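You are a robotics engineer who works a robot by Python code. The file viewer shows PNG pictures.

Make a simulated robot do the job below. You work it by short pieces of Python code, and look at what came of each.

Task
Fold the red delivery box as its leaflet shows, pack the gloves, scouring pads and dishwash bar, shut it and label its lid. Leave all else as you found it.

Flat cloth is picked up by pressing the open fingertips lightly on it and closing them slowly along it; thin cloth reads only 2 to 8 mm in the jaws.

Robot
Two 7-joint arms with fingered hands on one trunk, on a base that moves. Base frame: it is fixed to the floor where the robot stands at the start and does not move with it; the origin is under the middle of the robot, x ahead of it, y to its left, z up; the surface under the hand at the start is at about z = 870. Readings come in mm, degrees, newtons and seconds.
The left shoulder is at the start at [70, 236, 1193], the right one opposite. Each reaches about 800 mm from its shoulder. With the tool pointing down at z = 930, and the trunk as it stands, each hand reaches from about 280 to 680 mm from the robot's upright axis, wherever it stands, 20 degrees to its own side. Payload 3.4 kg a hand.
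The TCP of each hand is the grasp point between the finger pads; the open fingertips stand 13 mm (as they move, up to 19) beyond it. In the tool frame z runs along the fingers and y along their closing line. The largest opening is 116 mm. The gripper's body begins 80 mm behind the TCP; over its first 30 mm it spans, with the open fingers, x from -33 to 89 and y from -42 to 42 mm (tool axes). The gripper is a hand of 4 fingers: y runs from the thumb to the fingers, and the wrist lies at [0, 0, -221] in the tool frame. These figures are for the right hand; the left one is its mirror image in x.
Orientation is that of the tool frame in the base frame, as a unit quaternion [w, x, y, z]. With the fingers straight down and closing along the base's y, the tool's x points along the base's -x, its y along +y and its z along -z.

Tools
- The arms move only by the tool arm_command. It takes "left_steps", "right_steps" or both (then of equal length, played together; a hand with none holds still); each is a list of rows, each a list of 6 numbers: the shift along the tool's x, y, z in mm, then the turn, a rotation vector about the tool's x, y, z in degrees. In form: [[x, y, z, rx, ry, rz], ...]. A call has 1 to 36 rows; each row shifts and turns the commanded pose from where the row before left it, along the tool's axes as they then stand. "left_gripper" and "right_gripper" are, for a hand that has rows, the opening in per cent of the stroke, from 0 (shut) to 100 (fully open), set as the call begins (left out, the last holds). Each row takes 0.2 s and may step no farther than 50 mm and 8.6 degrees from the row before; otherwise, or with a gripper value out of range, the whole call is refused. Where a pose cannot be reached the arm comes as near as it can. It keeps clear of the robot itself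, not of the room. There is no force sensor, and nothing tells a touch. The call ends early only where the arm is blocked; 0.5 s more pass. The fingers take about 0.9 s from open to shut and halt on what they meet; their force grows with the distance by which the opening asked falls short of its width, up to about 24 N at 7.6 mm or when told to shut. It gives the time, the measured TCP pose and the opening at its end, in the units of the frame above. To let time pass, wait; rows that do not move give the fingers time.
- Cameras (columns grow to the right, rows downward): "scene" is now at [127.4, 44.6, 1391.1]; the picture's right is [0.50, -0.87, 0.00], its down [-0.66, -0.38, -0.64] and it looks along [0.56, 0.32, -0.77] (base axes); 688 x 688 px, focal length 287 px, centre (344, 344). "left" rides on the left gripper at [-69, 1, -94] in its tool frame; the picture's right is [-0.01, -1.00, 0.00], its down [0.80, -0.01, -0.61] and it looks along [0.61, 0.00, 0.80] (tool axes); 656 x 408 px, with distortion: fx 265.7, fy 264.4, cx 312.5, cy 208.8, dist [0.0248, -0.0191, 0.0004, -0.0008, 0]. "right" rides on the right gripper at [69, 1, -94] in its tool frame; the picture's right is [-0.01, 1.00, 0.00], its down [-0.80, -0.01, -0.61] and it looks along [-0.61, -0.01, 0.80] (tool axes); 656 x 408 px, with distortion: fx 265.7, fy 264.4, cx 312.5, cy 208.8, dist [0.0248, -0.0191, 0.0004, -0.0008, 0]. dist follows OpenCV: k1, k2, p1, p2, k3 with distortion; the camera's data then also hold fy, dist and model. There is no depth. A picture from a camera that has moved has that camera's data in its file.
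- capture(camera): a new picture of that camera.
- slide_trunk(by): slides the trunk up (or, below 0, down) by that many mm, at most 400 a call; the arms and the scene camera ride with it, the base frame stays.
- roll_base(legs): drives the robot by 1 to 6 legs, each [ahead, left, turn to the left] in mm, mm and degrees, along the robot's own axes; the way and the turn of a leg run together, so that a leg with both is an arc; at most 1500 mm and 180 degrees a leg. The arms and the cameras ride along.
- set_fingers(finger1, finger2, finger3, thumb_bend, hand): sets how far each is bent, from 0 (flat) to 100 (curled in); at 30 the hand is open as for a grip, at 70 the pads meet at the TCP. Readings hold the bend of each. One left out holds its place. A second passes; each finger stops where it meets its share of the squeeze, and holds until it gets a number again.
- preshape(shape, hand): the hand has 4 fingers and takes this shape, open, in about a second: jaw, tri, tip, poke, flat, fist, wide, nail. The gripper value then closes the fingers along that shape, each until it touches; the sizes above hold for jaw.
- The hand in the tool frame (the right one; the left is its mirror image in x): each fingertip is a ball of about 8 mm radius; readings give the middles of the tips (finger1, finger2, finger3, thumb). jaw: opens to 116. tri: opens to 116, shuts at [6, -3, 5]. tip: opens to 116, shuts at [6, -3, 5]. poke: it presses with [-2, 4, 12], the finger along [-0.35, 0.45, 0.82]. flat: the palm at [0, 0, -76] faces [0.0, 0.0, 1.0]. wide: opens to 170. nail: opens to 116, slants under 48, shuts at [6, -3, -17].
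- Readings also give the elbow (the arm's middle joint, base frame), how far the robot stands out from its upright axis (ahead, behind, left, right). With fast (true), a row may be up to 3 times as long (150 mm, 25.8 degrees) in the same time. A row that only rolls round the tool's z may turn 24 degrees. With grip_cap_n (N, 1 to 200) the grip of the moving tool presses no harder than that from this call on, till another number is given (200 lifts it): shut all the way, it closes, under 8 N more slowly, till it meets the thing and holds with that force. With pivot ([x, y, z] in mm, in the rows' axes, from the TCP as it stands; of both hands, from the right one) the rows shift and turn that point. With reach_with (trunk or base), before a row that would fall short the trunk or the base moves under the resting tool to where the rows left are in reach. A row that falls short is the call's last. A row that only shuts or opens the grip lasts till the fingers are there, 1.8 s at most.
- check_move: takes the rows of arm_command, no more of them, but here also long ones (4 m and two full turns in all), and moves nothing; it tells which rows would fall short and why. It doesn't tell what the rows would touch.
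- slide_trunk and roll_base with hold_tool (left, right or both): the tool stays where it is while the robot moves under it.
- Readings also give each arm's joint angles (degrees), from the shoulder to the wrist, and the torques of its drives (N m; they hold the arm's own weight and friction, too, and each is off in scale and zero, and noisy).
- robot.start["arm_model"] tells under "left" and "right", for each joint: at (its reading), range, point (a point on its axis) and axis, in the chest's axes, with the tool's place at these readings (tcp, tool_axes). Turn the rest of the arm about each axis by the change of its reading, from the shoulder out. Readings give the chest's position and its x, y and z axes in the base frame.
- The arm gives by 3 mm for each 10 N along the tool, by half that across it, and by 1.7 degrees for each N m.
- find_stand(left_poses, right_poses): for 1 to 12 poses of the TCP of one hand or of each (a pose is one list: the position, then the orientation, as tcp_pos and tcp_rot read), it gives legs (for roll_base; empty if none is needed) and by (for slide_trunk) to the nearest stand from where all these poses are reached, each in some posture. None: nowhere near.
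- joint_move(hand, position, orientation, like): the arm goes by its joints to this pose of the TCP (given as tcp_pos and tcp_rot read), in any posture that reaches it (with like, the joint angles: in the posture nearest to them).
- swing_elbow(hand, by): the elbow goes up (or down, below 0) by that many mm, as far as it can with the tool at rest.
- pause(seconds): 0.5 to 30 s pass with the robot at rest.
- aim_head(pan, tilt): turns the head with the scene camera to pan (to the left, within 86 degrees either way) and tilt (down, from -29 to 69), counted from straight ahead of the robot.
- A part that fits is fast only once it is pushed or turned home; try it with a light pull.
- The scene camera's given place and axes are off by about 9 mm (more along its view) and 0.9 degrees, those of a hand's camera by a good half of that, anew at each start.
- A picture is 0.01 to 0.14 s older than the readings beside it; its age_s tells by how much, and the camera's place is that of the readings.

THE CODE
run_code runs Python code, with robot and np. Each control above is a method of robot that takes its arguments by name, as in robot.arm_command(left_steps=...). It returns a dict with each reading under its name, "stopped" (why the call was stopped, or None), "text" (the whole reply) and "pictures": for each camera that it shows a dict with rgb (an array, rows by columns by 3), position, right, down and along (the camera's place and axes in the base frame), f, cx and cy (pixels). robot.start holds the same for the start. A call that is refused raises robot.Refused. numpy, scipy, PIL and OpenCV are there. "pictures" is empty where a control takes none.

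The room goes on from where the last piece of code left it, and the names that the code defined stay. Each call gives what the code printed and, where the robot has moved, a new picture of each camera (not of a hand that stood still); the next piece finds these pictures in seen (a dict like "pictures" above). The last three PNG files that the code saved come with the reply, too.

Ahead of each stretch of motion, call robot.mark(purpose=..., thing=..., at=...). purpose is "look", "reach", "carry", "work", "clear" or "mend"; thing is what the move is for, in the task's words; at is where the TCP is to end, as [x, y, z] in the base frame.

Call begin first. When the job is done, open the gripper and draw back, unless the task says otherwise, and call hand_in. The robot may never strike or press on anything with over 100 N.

Request:
begin()

```text
The code runs in /workdir/runs/start0.
clock: 0.0
left_tcp_pos: [320.9, 349.5, 1091.6]
left_tcp_rot: [-0.001, 0.0, 1.0, -0.001]
left_width: 115.5
left_shape: jaw
left_bend: [30.0, 30.0, 30.0, 30.0]
left_fingertips: [[-19.5, 66.0, 5.1], [19.3, 66.0, 5.7], [19.6, -65.9, 4.8], [-19.5, -65.7, 4.9]]
left_joint angles: [30.6, 106.4, -10.9, 129.8, -65.9, 96.2, -54.8]
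left_joint torques: [3.77, 6.78, 5.09, -2.38, 0.05, -0.03, -0.02]
left_elbow: [56.5, 499.9, 1269.7]
right_tcp_pos: [471.7, 52.6, 1063.5]
right_tcp_rot: [0.0, 0.0, 1.0, -0.001]
right_width: 116.0
right_shape: jaw
right_bend: [30.0, 30.0, 30.0, 30.0]
right_fingertips: [[18.8, 66.0, 5.1], [-18.7, 65.1, 5.3], [-19.4, -66.2, 5.3], [19.1, -65.8, 4.9]]
right_joint angles: [93.0, 2.0, -76.4, 72.2, -91.4, 103.9, 160.5]
right_joint torques: [13.17, 1.03, 6.25, 0.06, 0.04, -0.17, 0.06]
right_elbow: [344.1, -219.0, 1211.9]
trunk travel left (down, up): [-700.0, 240.0]
robot x, y, heading: [-2.3, -2.4, 0.0]
stands out: [517.0, 263.0, 576.0, 293.0]
chest position: [3.2, 1.1, 1192.2]
chest axes: [[1.0, 0.0, -0.0023], [0.0, 1.0, -0.0016], [0.0023, 0.0016, 1.0]]
head pan, tilt: [29.7, 49.8]
at 0 s; pictures: scene, right, left
```

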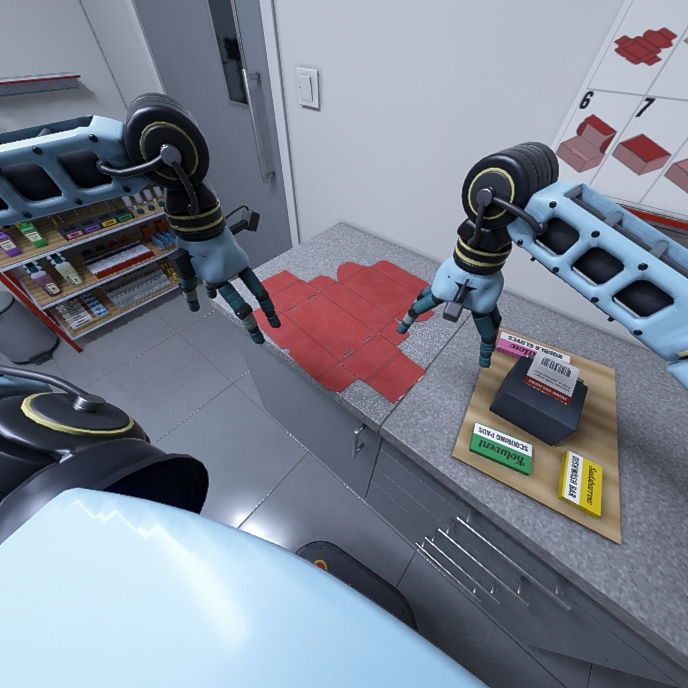

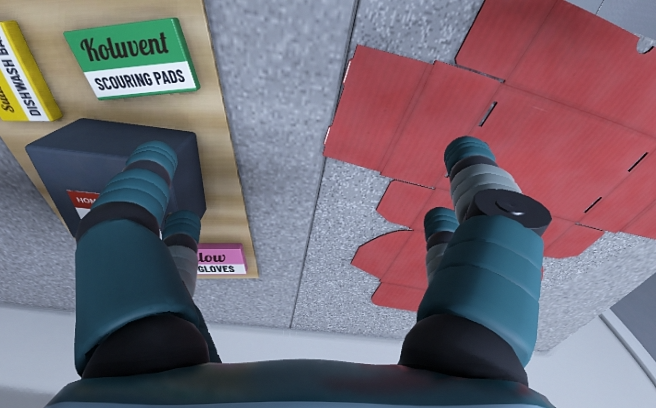

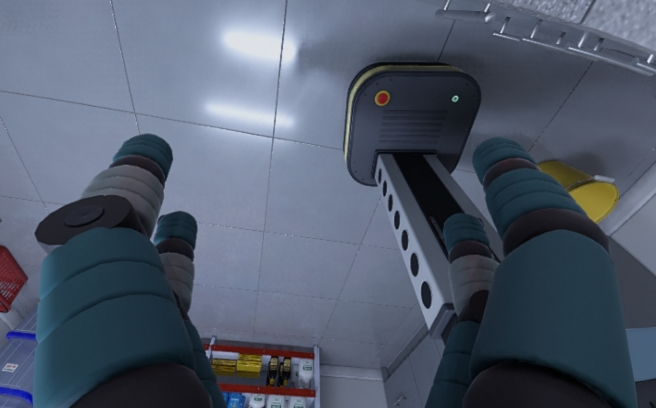

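```python
from PIL import Image
import cv2, json
print(robot.start.keys())
for k,p in robot.start['pictures'].items():
    print(k,{a:b for a,b in p.items() if a!='rgb'})
print(json.dumps(robot.start['arm_model']))
S0=robot.start['pictures']
def save(p,name,crop=None,scale=1):
    im=p['rgb'] if isinstance(p,dict) else p
    im=np.array(im,dtype=np.uint8)
    if crop is not None:
        x0,y0,x1,y1=crop; im=im[y0:y1,x0:x1]
    if scale!=1: im=cv2.resize(im,None,fx=scale,fy=scale,interpolation=cv2.INTER_CUBIC)
    Image.fromarray(im).save(name)
robot.mark(purpose="look",thing="leaflet",at=[471.7,52.6,1063.5])
r=robot.aim_head(pan=-22,tilt=12)
print(r['text'])
p=robot.capture(camera='scene')
print(p.keys())
```

```text
dict_keys(['stopped', 'text', 'clock', 'left_tcp_pos', 'left_tcp_rot', 'left_width', 'left_shape', 'left_bend', 'left_fingertips', 'left_joint angles', 'left_joint torques', 'left_elbow', 'right_tcp_pos', 'right_tcp_rot', 'right_width', 'right_shape', 'right_bend', 'right_fingertips', 'right_joint angles', 'right_joint torques', 'right_elbow', 'trunk travel left (down, up)', 'robot x, y, heading', 'stands out', 'chest position', 'chest axes', 'head pan, tilt', 'pictures', 'arm_model'])
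scene {'position': array([ 127.4,   44.6, 1391.1]), 'right': array([ 4.961e-01, -8.682e-01,  3.000e-04]), 'down': array([-0.6645, -0.3799, -0.6435]), 'along': array([ 0.5588,  0.3191, -0.7654]), 'f': 286.9, 'cx': 344.0, 'cy': 344.0, 'age_s': 0.054}
right {'position': array([ 403.3,   52.6, 1158.6]), 'right': array([ 6.7e-03,  1.0e+00, -5.0e-04]), 'down': array([ 0.7949, -0.005 ,  0.6067]), 'along': array([ 0.6067, -0.0046, -0.7949]), 'f': 265.7, 'cx': 312.5, 'cy': 208.8, 'fy': 264.4, 'dist': array([ 0.0248, -0.0191,  0.0004, -0.0008,  0.    ]), 'model': 'radial', 'age_s': 0.037}
left {'position': array([ 390.9,  350. , 1185.3]), 'right': array([ 0.0083, -1.    ,  0.0013]), 'down': array([-0.7939, -0.0057,  0.6081]), 'along': array([-0.608 , -0.0062, -0.7939]), 'f': 265.7, 'cx': 312.5, 'cy': 208.8, 'fy': 264.4, 'dist': array([ 0.0248, -0.0191,  0.0004, -0.0008,  0.    ]), 'model': 'radial', 'age_s': 0.036}
{"left": {"at": [30.56, 106.37, -10.87, 129.77, -65.94, 96.22, -54.81], "range": [[-66.0, 170.0], [-23.0, 147.0], [-147.0, 147.0], [2.0, 144.0], [-164.0, 164.0], [-115.0, 115.0], [-172.0, 172.0]], "point": [[67.3, 167.3, 0.5], [67.3, 234.2, 0.6], [55.5, 312.9, 20.6], [54.8, 498.0, 77.2], [147.7, 464.4, 99.6], [315.3, 346.2, 122.3], [315.5, 346.3, 67.3]], "axis": [[0.0, -1.0, -0.0016], [0.8599, -0.0008, 0.5104], [0.1438, -0.9591, -0.2438], [0.3188, 0.2782, -0.9061], [-0.8121, 0.5731, -0.1098], [0.5762, 0.8173, 0.0038], [-0.0034, -0.0022, 1.0]], "slides": [false, false, false, false, false, false, false], "tcp": [316.0, 346.7, -99.1], "tool_axes": [[-1.0, 0.0, -0.0034], [0.0, 1.0, 0.0022], [0.0034, 0.0022, -1.0]]}, "right": {"at": [92.95, 1.96, -76.38, 72.24, -91.44, 103.89, 160.47], "range": [[-66.0, 170.0], [-23.0, 147.0], [-147.0, 147.0], [2.0, 144.0], [-164.0, 164.0],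 [-115.0, 115.0], [-172.0, 172.0]], "point": [[67.3, -171.1, 0.0], [67.3, -238.0, -0.1], [149.2, -240.8, 4.3], [340.8, -219.5, 21.4], [399.3, -140.2, 44.4], [466.2, 48.5, 94.6], [466.4, 48.6, 39.6]], "axis": [[0.0, -1.0, -0.0016], [0.0538, 0.0016, -0.9986], [0.998, -0.0343, 0.0537], [-0.0603, -0.2368, 0.9697], [0.3239, 0.9142, 0.2434], [-0.9423, 0.3346, -0.0028], [0.0038, 0.0023, -1.0]], "slides": [false, false, false, false, false, false, false], "tcp": [467.0, 49.0, -126.8], "tool_axes": [[-1.0, 0.0004, -0.0038], [0.0004, 1.0, 0.0023], [0.0038, 0.0023, -1.0]]}}
clock: 1.6
left_tcp_pos: [320.6, 349.5, 1091.9]
left_tcp_rot: [-0.001, 0.0, 1.0, -0.001]
left_width: 115.5
left_shape: jaw
left_bend: [30.0, 30.0, 30.0, 30.0]
left_fingertips: [[-19.5, 66.0, 5.1], [19.3, 66.0, 5.7], [19.6, -65.9, 4.8], [-19.5, -65.7, 4.9]]
left_joint angles: [30.7, 106.4, -10.9, 129.7, -65.8, 96.3, -54.9]
left_joint torques: [3.66, 6.77, 4.94, -2.38, 0.05, 0.01, -0.04]
left_elbow: [58.7, 499.1, 1269.8]
right_tcp_pos: [472.1, 52.6, 1063.3]
right_tcp_rot: [-0.001, 0.0, 1.0, -0.001]
right_width: 116.0
right_shape: jaw
right_bend: [30.0, 30.0, 30.0, 30.0]
right_fingertips: [[18.8, 66.0, 5.1], [-18.7, 65.1, 5.3], [-19.4, -66.2, 5.3], [19.1, -65.8, 4.9]]
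right_joint angles: [93.0, 1.9, -76.4, 72.0, -91.4, 103.9, 160.4]
right_joint torques: [13.08, 1.25, 6.4, 0.32, 0.07, -0.12, 0.05]
right_elbow: [345.1, -217.1, 1213.5]
trunk travel left (down, up): [-700.0, 240.0]
robot x, y, heading: [-2.3, -2.4, 0.0]
stands out: [518.0, 263.0, 576.0, 293.0]
chest position: [3.2, 1.1, 1192.2]
chest axes: [[1.0, 0.0, -0.0023], [0.0, 1.0, -0.0016], [0.0023, 0.0016, 1.0]]
head pan, tilt: [-21.9, 11.9]
dict_keys(['stopped', 'text', 'taken', 'pictures'])
at 2 s; pictures: scene
```

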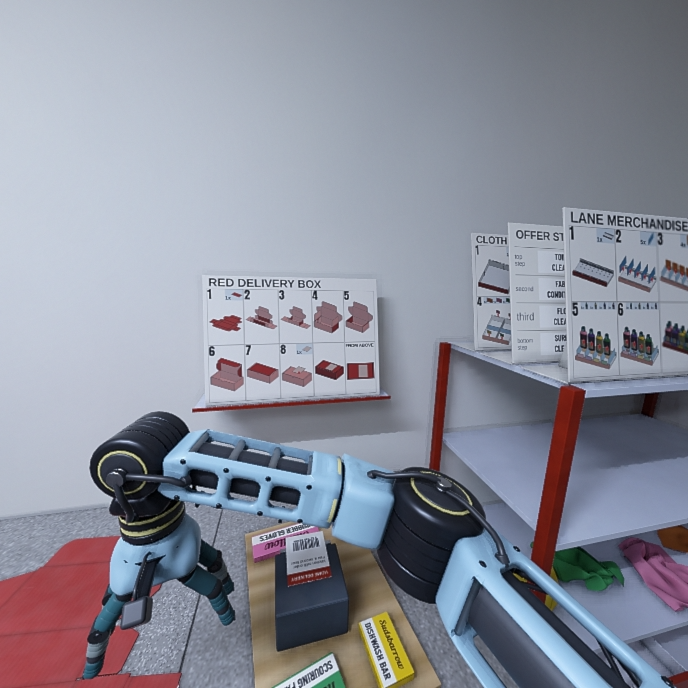

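```python
P1=p['pictures']['scene']
print({a:b for a,b in P1.items() if a!='rgb'})
ims=[robot.capture(camera='scene')['pictures']['scene']['rgb'].astype(float) for i in range(6)]
avg=np.mean(ims,0)
save(avg,'leaf.png',(195,265,395,410),6)
save(S0['scene'],'s0leaf.png',(540,0,688,220),5)
```

```text
{'position': array([ 151.5,  -37.2, 1456.7]), 'right': array([-0.3734, -0.9277,  0.0023]), 'down': array([-0.1942,  0.0757, -0.978 ]), 'along': array([ 0.9071, -0.3657, -0.2084]), 'f': 286.9, 'cx': 344.0, 'cy': 344.0, 'age_s': 0.025}
at 2 s; pictures: leaf.png, s0leaf.png
```

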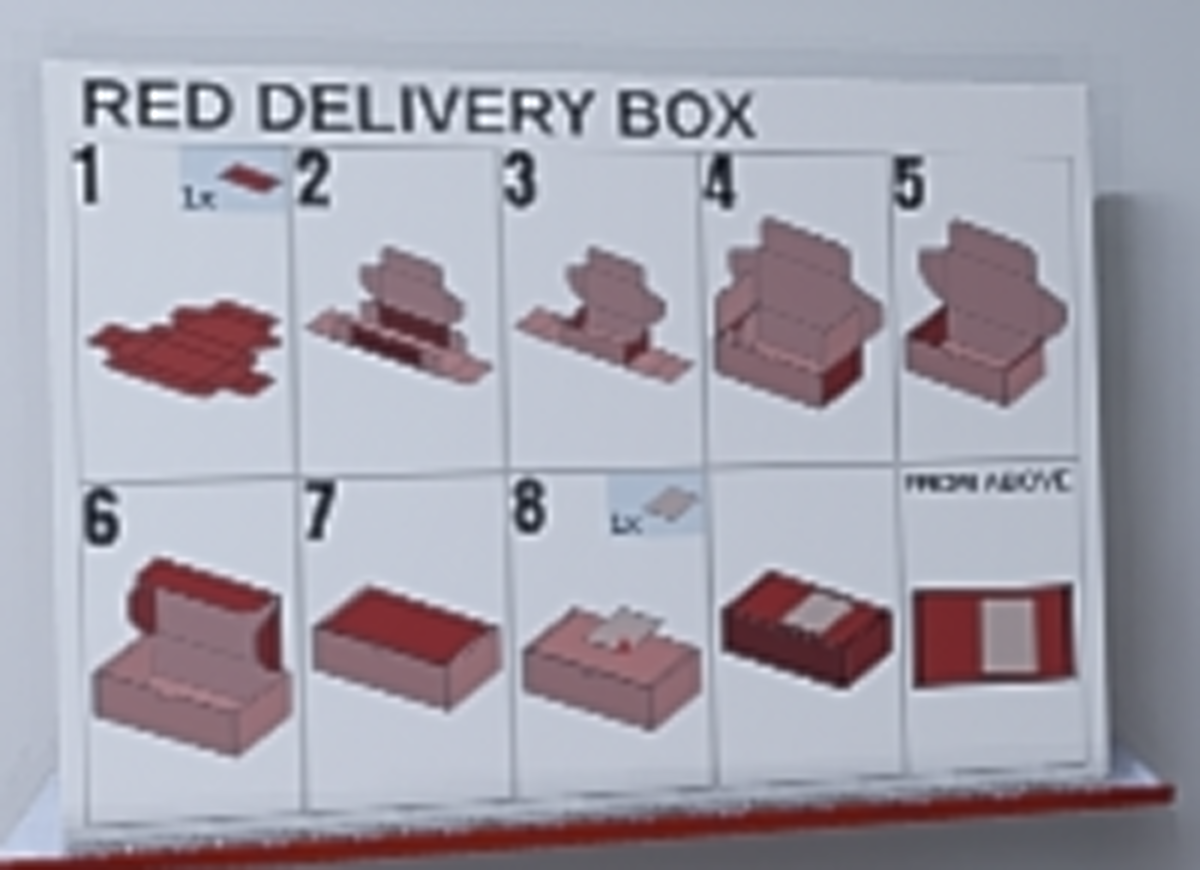

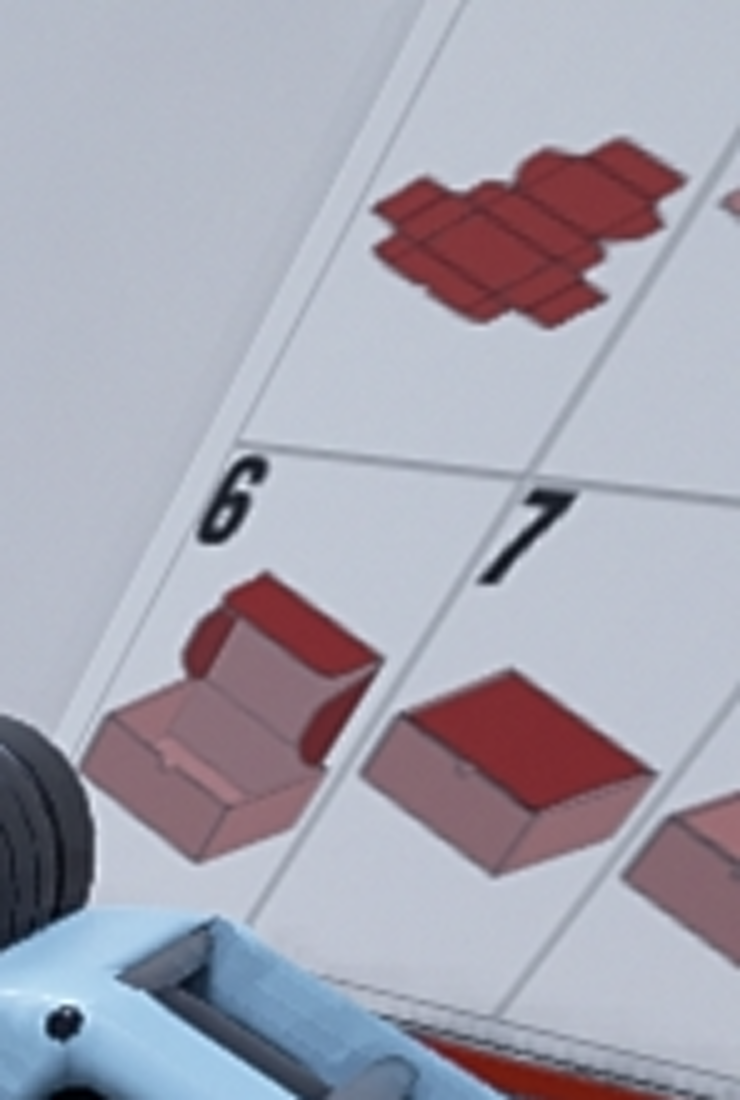

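```python
from scipy.spatial.transform import Rotation as Rot
def proj(c,P):
    P=np.asarray(P,float); d=P-c['position']
    x=d@c['right']; y=d@c['down']; z=d@c['along']
    z=np.where(np.abs(z)<1e-6,1e-6,z)
    a=x/z;b=y/z
    if 'dist' in c:
        k1,k2,p1,p2,k3=c['dist']; r2=a*a+b*b
        g=1+k1*r2+k2*r2**2+k3*r2**3
        a,b=a*g+2*p1*a*b+p2*(r2+2*a*a), b*g+p1*(r2+2*b*b)+2*p2*a*b
        bad=(r2>3.0)
        a=np.where(bad,1e3,a)
    a=np.where(z<0,1e3,a)
    return np.stack([c['cx']+c['f']*a,c['cy']+c.get('fy',c['f'])*b],-1)
def ray(c,uv):
    uv=np.asarray(uv,float)
    if 'dist' in c:
        K=np.array([[c['f'],0,c['cx']],[0,c['fy'],c['cy']],[0,0,1]])
        a,b=cv2.undistortPoints(uv.reshape(1,1,2),K,np.array(c['dist'])).ravel()
    else:
        a=(uv[0]-c['cx'])/c['f'];b=(uv[1]-c['cy'])/c['f']
    d=a*c['right']+b*c['down']+c['along']
    return d/np.linalg.norm(d)
def hit(c,uv,z):
    d=ray(c,uv); return c['position']+d*(z-c['position'][2])/d[2]
def tri(obs):
    A=np.zeros((3,3));b=np.zeros(3)
    for c,uv in obs:
        d=ray(c,uv);M=np.eye(3)-np.outer(d,d);A+=M;b+=M@c['position']
    X=np.linalg.solve(A,b)
    return X,[float(np.linalg.norm(np.cross(X-c['position'],ray(c,uv)))) for c,uv in obs]
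def ortho(c,z,xr,yr,s=2,grid=50,name=None):
    # top view: up = +x, left = +y
    xs=np.arange(xr[1],xr[0],-1/s); ys=np.arange(yr[1],yr[0],-1/s)
    Y,X=np.meshgrid(ys,xs)
    uv=proj(c,np.stack([X,Y,np.full_like(X,z)],-1)).astype(np.float32)
    im=cv2.remap(np.array(c['rgb'],dtype=np.uint8),uv[...,0],uv[...,1],cv2.INTER_CUBIC)
    if grid:
        for x in np.arange(np.ceil(xr[0]/grid)*grid,xr[1],grid):
            v=int((xr[1]-x)*s); cv2.line(im,(0,v),(12,v),(255,255,0),1); cv2.putText(im,str(int(x)),(14,v+4),0,0.45,(255,255,0),1)
            for y in np.arange(np.ceil(yr[0]/grid)*grid,yr[1],grid):
                u=int((yr[1]-y)*s); cv2.drawMarker(im,(u,v),(0,255,255),0,5,1)
        for y in np.arange(np.ceil(yr[0]/grid)*grid,yr[1],grid):
            u=int((yr[1]-y)*s); cv2.line(im,(u,0),(u,12),(255,255,0),1); cv2.putText(im,str(int(y)),(u-14,26),0,0.45,(255,255,0),1)
    if name: Image.fromarray(im).save(name)
    return im
ortho(S0['scene'],872,(250,850),(-300,600),1.4,name='o1.png')
ortho(S0['right'],872,(250,850),(-300,600),1.4,name='o2.png')
save(S0['scene'],'s0.png',(230,220,450,420),5)
```

```text
at 2 s; pictures: o1.png, o2.png, s0.png
```

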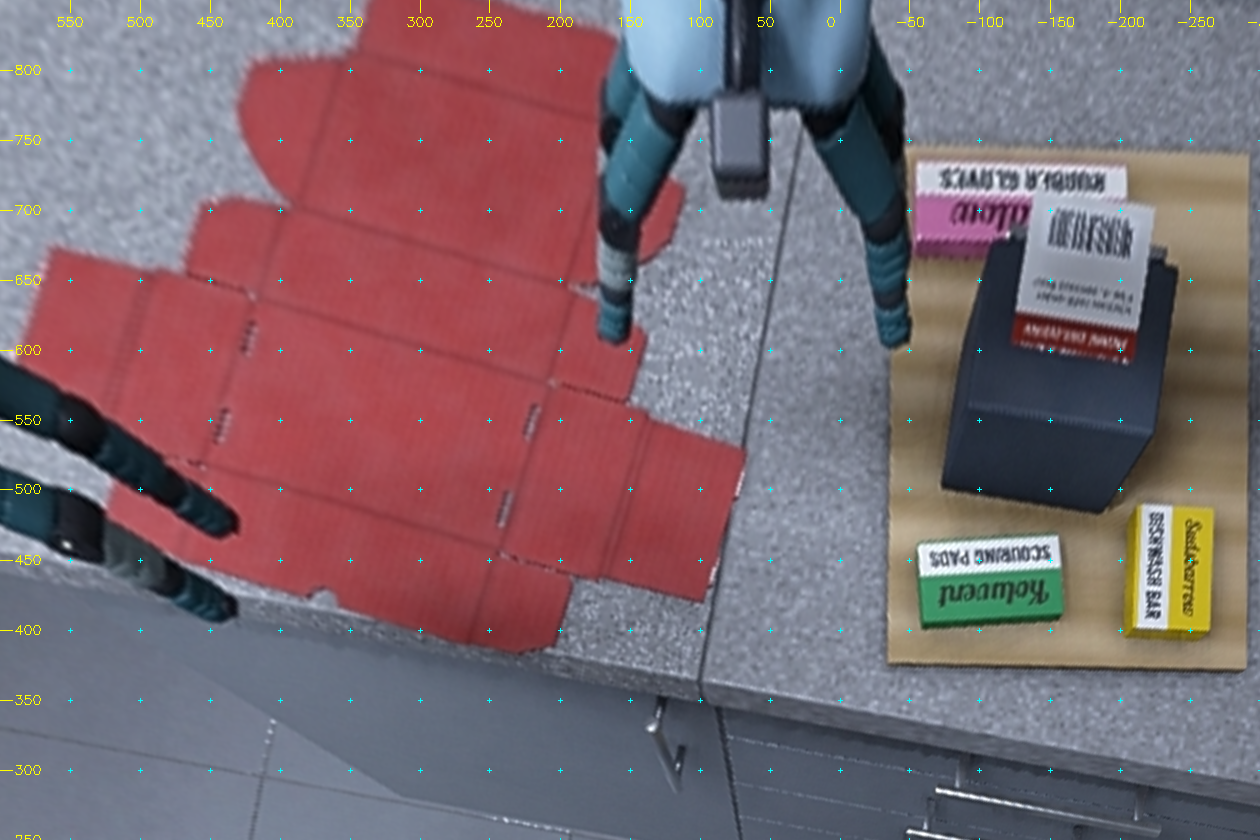

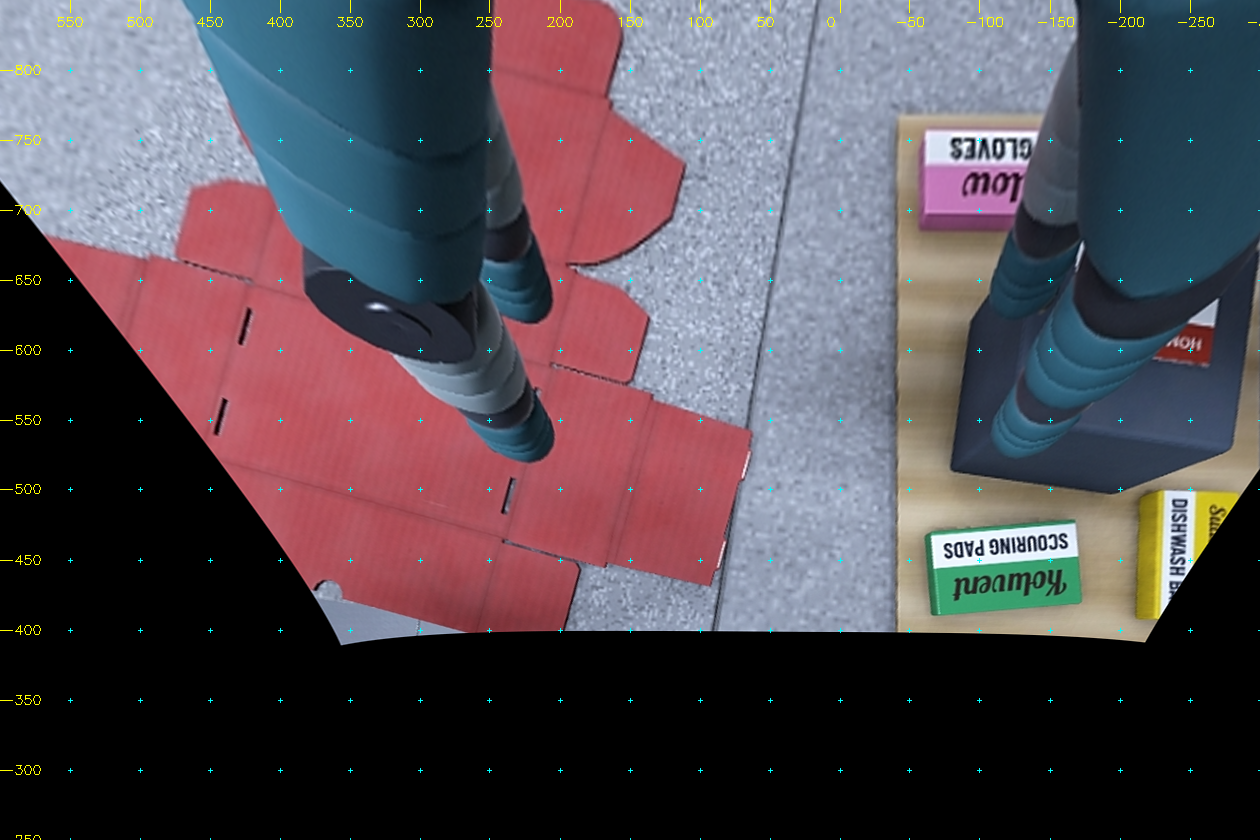

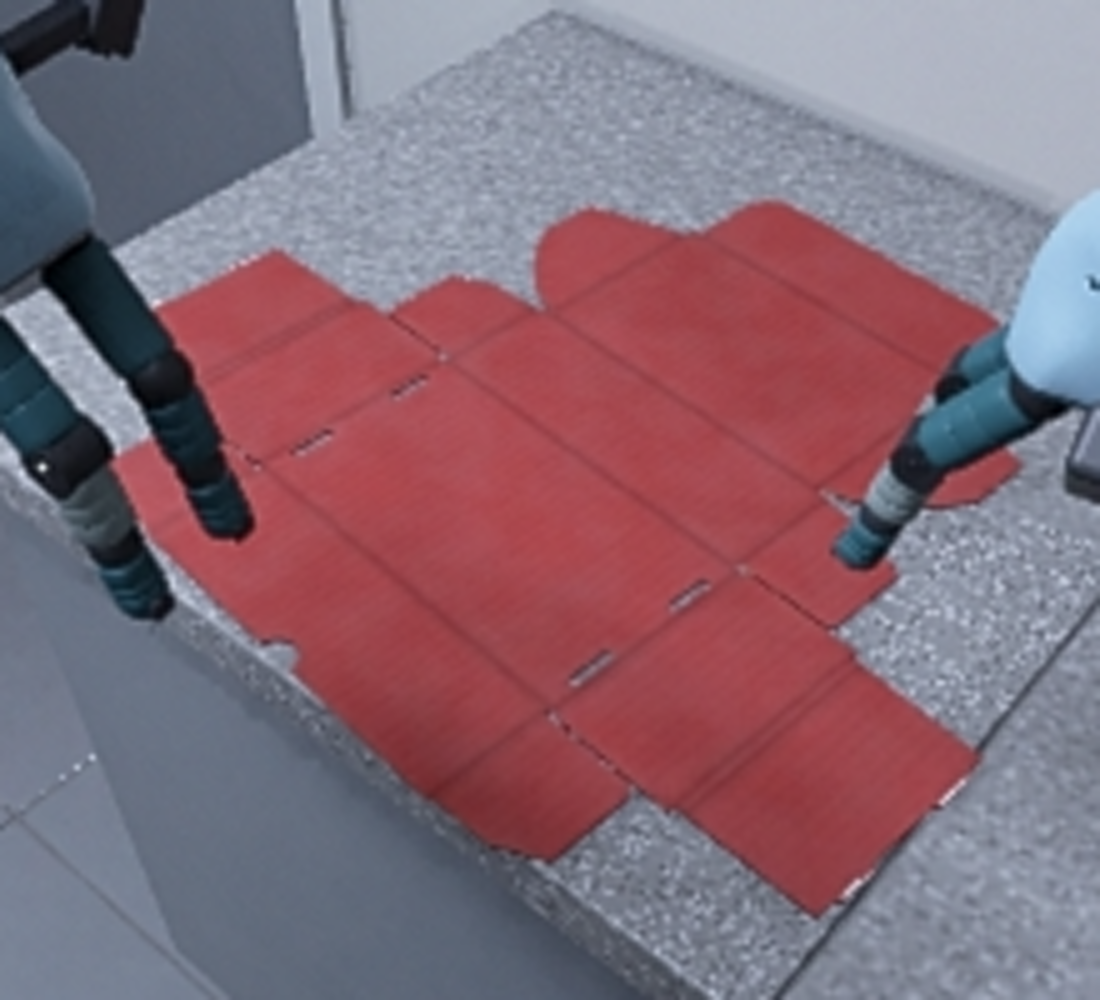

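```python
def headcam(pan,tilt):
    a,t=np.radians([pan,tilt])
    al=np.array([np.cos(a)*np.cos(t),np.sin(a)*np.cos(t),-np.sin(t)])
    ri=np.array([np.sin(a),-np.cos(a),0]); dn=np.cross(al,ri)
    return al,ri,dn
# camera position model from two samples
def campos(pan,tilt):
    # interpolate: pivot + R*offset
    al,ri,dn=headcam(pan,tilt)
    return piv+al*off[0]+dn*off[1]
A=[];b=[]
for (pa,ti),c in (((29.7,49.8),S0['scene']),((-21.9,11.9),P1)):
    al,ri,dn=headcam(pa,ti)
    A.append(np.c_[np.eye(3),al,dn]);b.append(c['position'])
sol=np.linalg.lstsq(np.vstack(A),np.hstack(b),rcond=None)[0];piv=sol[:3];off=sol[3:]
print(piv,off)
# leaflet: triangulate number 6 and 7
X6=tri([(S0['scene'],(540+232/5,500/5)),(P1,(195+101/6,265+515/6))]);print(X6)
X7=tri([(S0['scene'],(540+530/5,535/5)),(P1,(195+320/6,265+510/6))]);print(X7)
n=np.array([np.cos(np.radians(-12)),np.sin(np.radians(-12)),0])
cs=[]
for uv in [(205,288),(375,290),(377,392),(208,402)]:
    d=ray(P1,uv);cs.append(P1['position']+d*((X6[0]-P1['position'])@n)/(d@n))
cs=np.array(cs);print(cs)
for pan in (0,5,10,15,20):
  for tilt in (35,40,45,50):
    al,ri,dn=headcam(pan,tilt);c=dict(position=campos(pan,tilt),along=al,right=ri,down=dn,f=286.9,cx=344,cy=344)
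    print(pan,tilt,np.round(proj(c,cs)).ravel())
```

```text
[  53.27819497    2.30268497 1453.7915933 ] [102.98025135 -24.69735366]
(array([ 897.61484344,    3.00463883, 1288.67426342]), [7.395056085784615, 7.395056085784425])
(array([ 868.59816131,  -79.21248166, 1290.62734342]), [6.792656441515022, 6.792656441514922])
[[ 898.80146533    8.5872559  1444.34234056]
 [ 814.18989896 -389.47886685 1439.03908685]
 [ 811.51633567 -402.0569932  1161.66596491]
 [ 902.7260805    27.05111861 1163.9270688 ]]
0 35 [341. 126. 557. 127. 513. 272. 335. 259.]
0 40 [341.  78. 574.  78. 518. 241. 334. 227.]
0 45 [340.  20. 596.  20. 525. 207. 334. 193.]
0 50 [340. -51. 627. -52. 535. 170. 333. 154.]
5 35 [377. 126. 607. 126. 550. 279. 363. 259.]
5 40 [379.  77. 628.  77. 555. 247. 363. 227.]
5 45 [383.  20. 656.  18. 564. 214. 364. 193.]
5 50 [387. -52. 695. -56. 574. 177. 365. 154.]
10 35 [413. 126. 665. 125. 590. 286. 391. 260.]
10 40 [418.  77. 691.  75. 596. 255. 393. 228.]
10 45 [426.  19. 726.  15. 605. 222. 395. 194.]
10 50 [436. -52. 773. -60. 618. 186. 398. 156.]
15 35 [451. 125. 733. 123. 635. 296. 420. 262.]
15 40 [459.  77. 765.  72. 642. 265. 422. 230.]
15 45 [471.  18. 808.  11. 652. 233. 426. 196.]
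15 50 [486. -53. 867. -66. 665. 197. 430. 158.]
20 35 [490. 125. 817. 121. 687. 309. 450. 265.]
20 40 [502.  76. 857.  69. 694. 278. 453. 233.]
20 45 [518.  17. 910.   5. 704. 246. 458. 199.]
20 50 [539. -55. 984. -74. 718. 211. 464. 161.]
at 2 s; pictures: none, as the robot has not moved
```

```python
robot.mark(purpose="look",thing="red delivery box and leaflet",at=[471.7,52.6,1063.5])
r=robot.aim_head(pan=6,tilt=44)
def cap(cam,n=4):
    ps=[robot.capture(camera=cam)['pictures'][cam] for i in range(n)]
    c=dict(ps[-1]); c['rgb']=np.mean([q['rgb'].astype(float) for q in ps],0).round().astype(np.uint8)
    return c
P2=cap('scene',6)
print({a:b for a,b in P2.items() if a!='rgb'})
save(P2,'leaf.png',(350,0,688,240),4)
```

```text
{'position': array([ 144. ,   11.9, 1400.1]), 'right': array([ 0.1061, -0.9944,  0.0013]), 'down': array([-0.6924, -0.0748, -0.7176]), 'along': array([ 0.7137,  0.0752, -0.6964]), 'f': 286.9, 'cx': 344.0, 'cy': 344.0, 'age_s': 0.032}
at 3 s; pictures: scene, leaf.png
```

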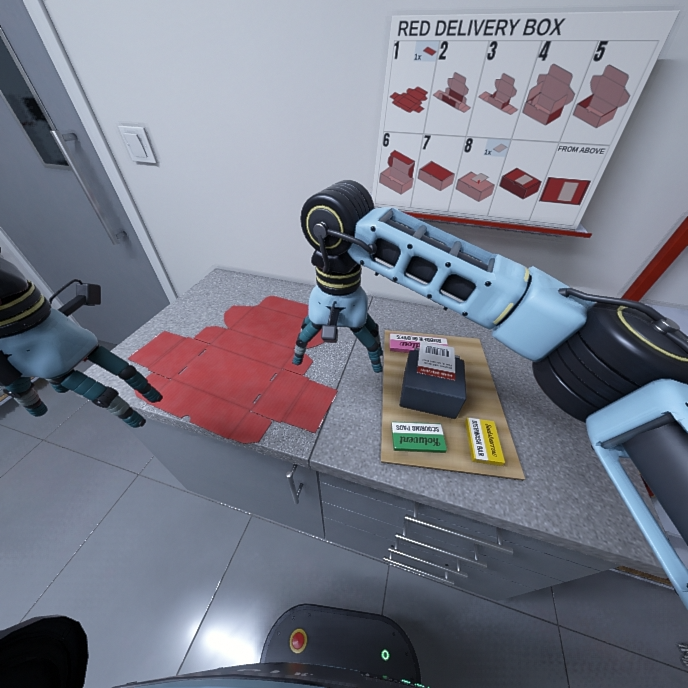

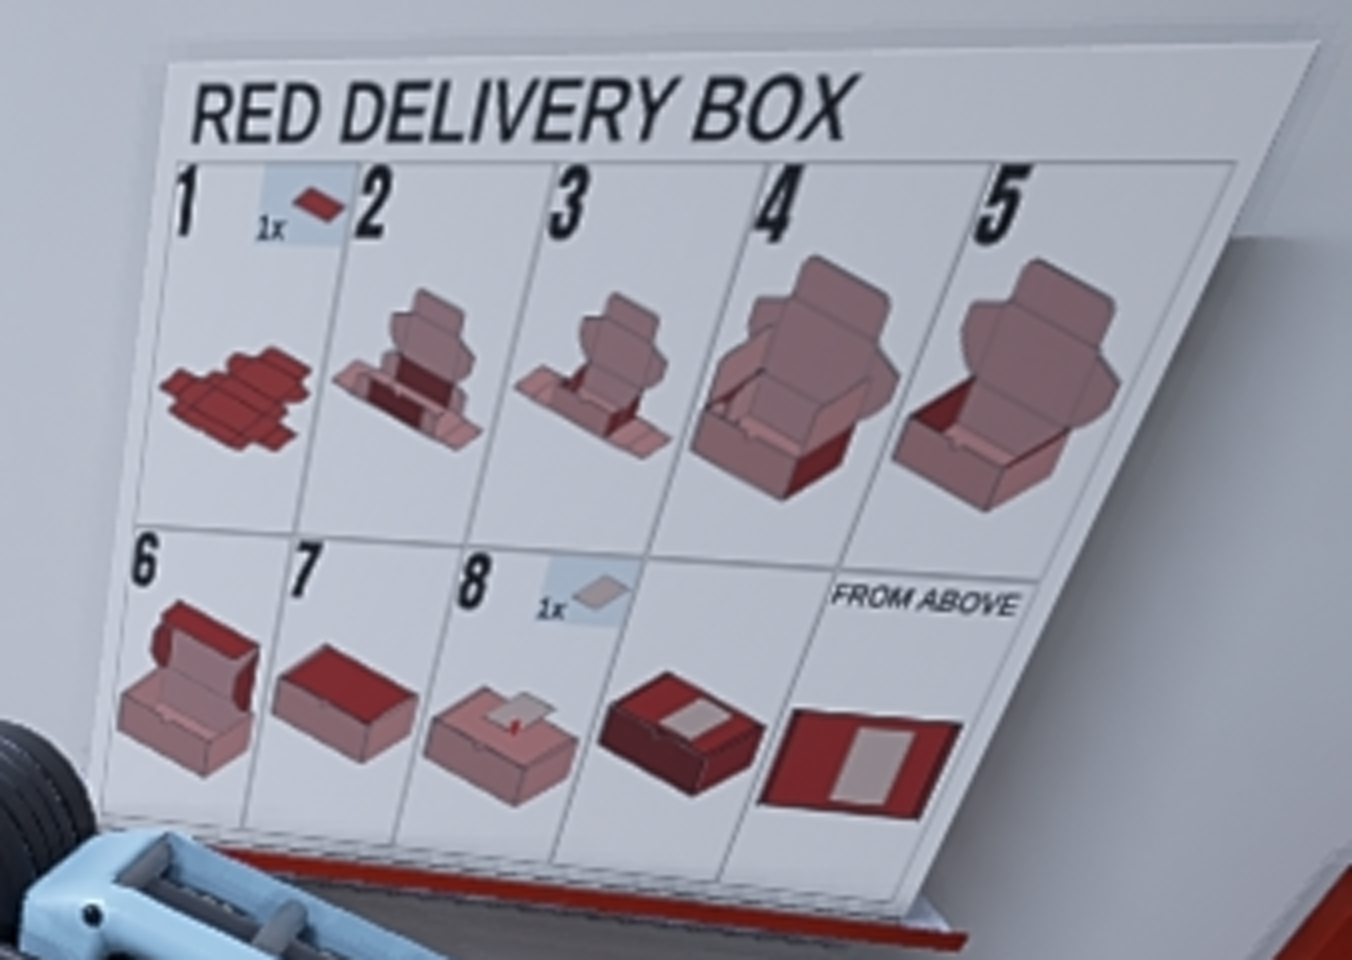

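```python
src=np.float32([[177,161],[1237,162],[893,902],[107,816]])/4+[350,0]
dst=np.float32([[20,20],[1620,20],[1620,1040],[20,1040]])
H=cv2.getPerspectiveTransform(src.astype(np.float32),dst)
im=cv2.warpPerspective(P2['rgb'],H,(1640,1060),flags=cv2.INTER_CUBIC)
Image.fromarray(im).save('leaf.png')
ortho(P2,872,(250,1000),(-350,700),1.3,name='o1.png')
save(P2,'goods.png',(370,320,540,490),6)
```

```text
at 3 s; pictures: leaf.png, o1.png, goods.png
```

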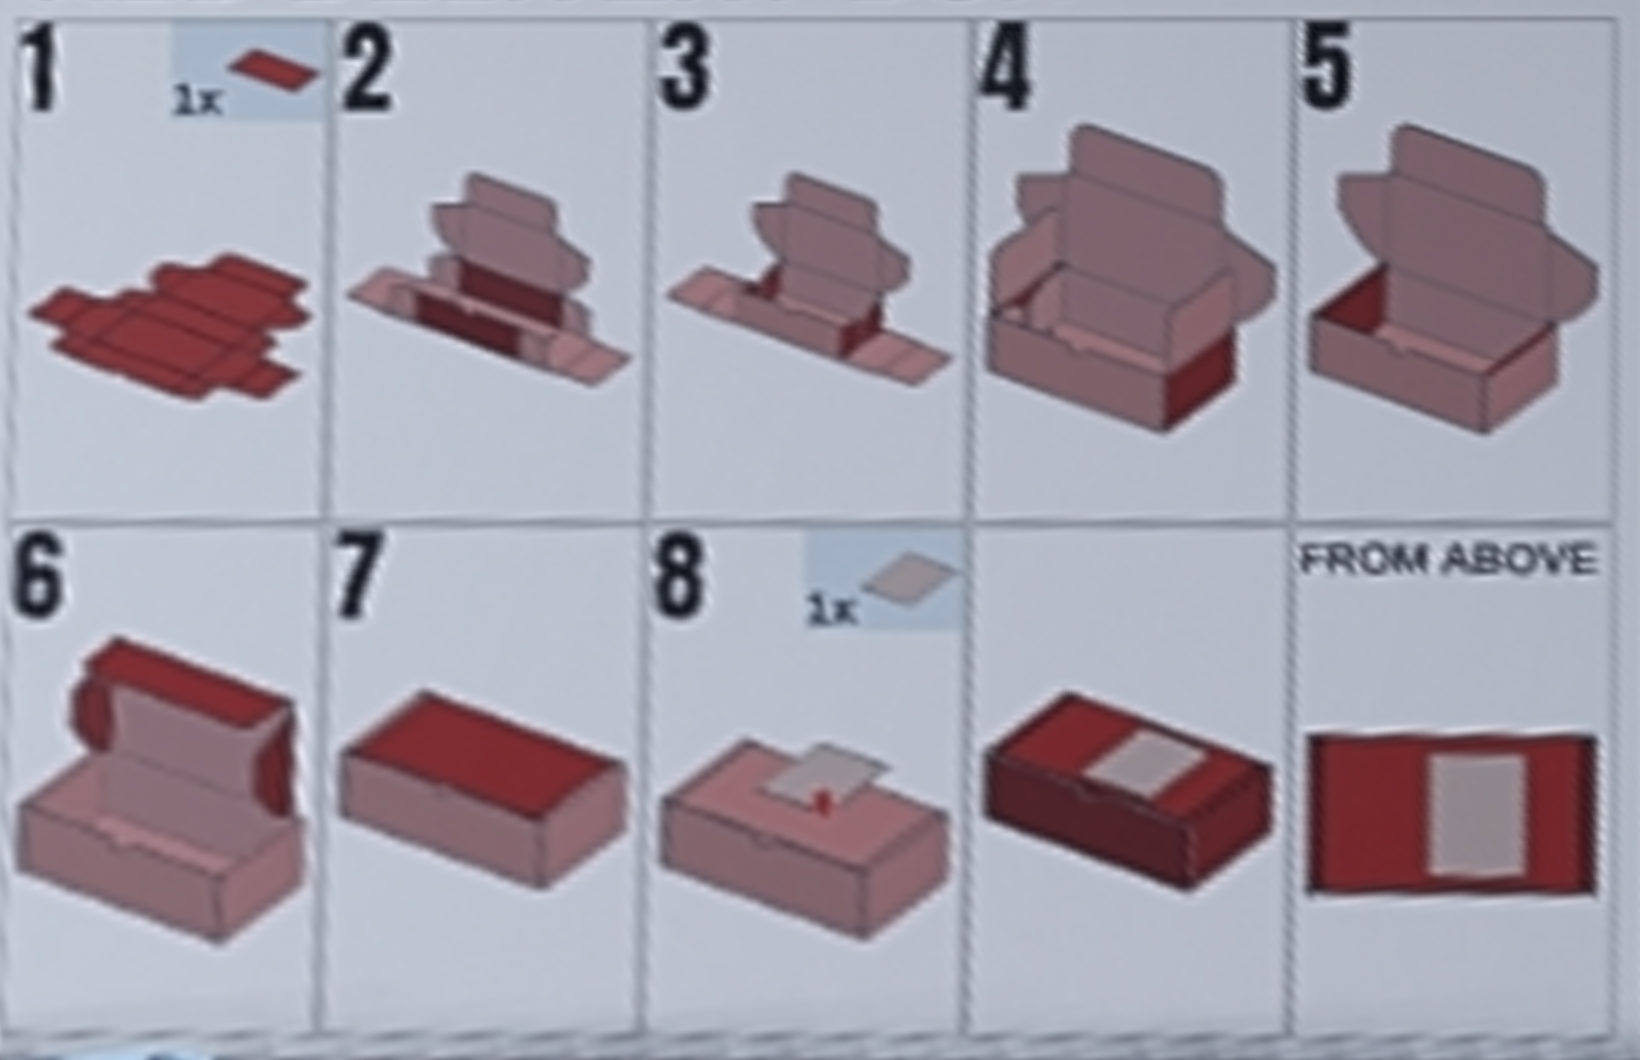

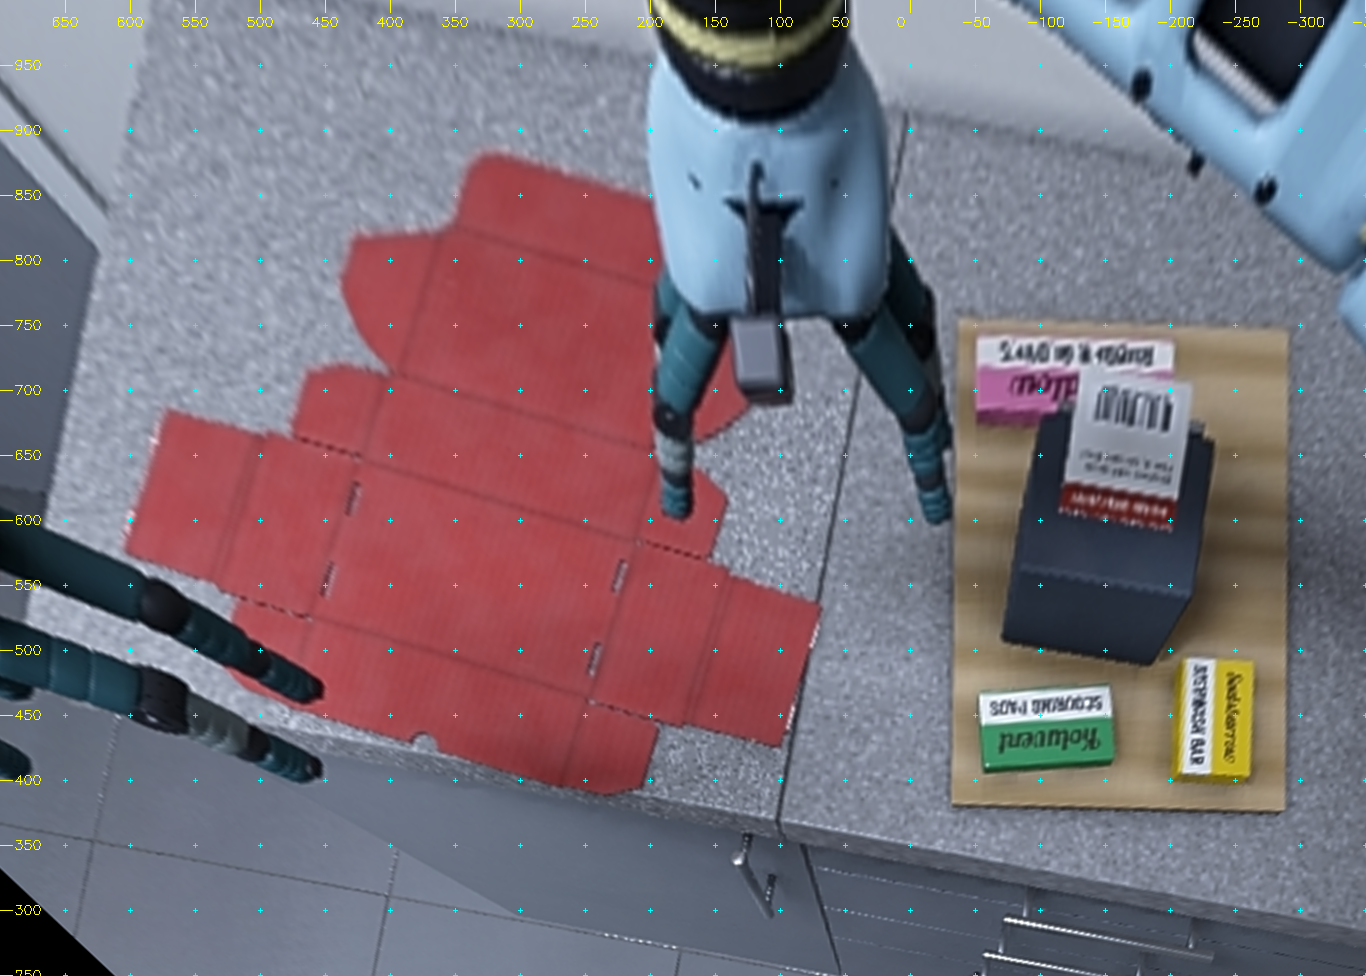

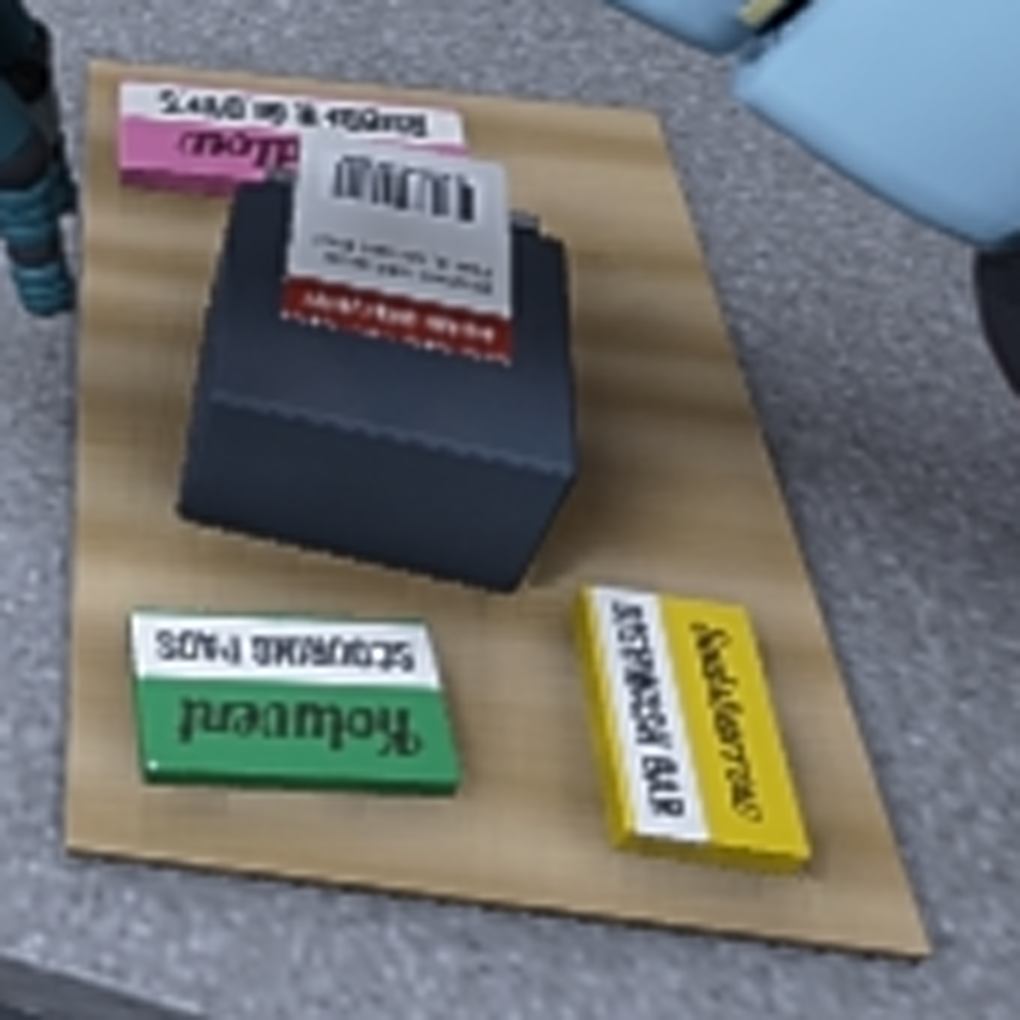

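```python
R0=cap('right',6); L0=cap('left',6)
save(R0,'r0.png',(300,20,656,330),4)
save(P2,'h1.png',(280,170,400,390),6)
save(P2,'h2.png',(0,240,180,440),6)
print('base front',hit(P2,(345,603),200),hit(P2,(345,603),250))
```

```text
base front [223.46130169  15.65687987 200.        ] [220.15069001  15.50035626 250.        ]
at 3 s; pictures: r0.png, h1.png, h2.png
```

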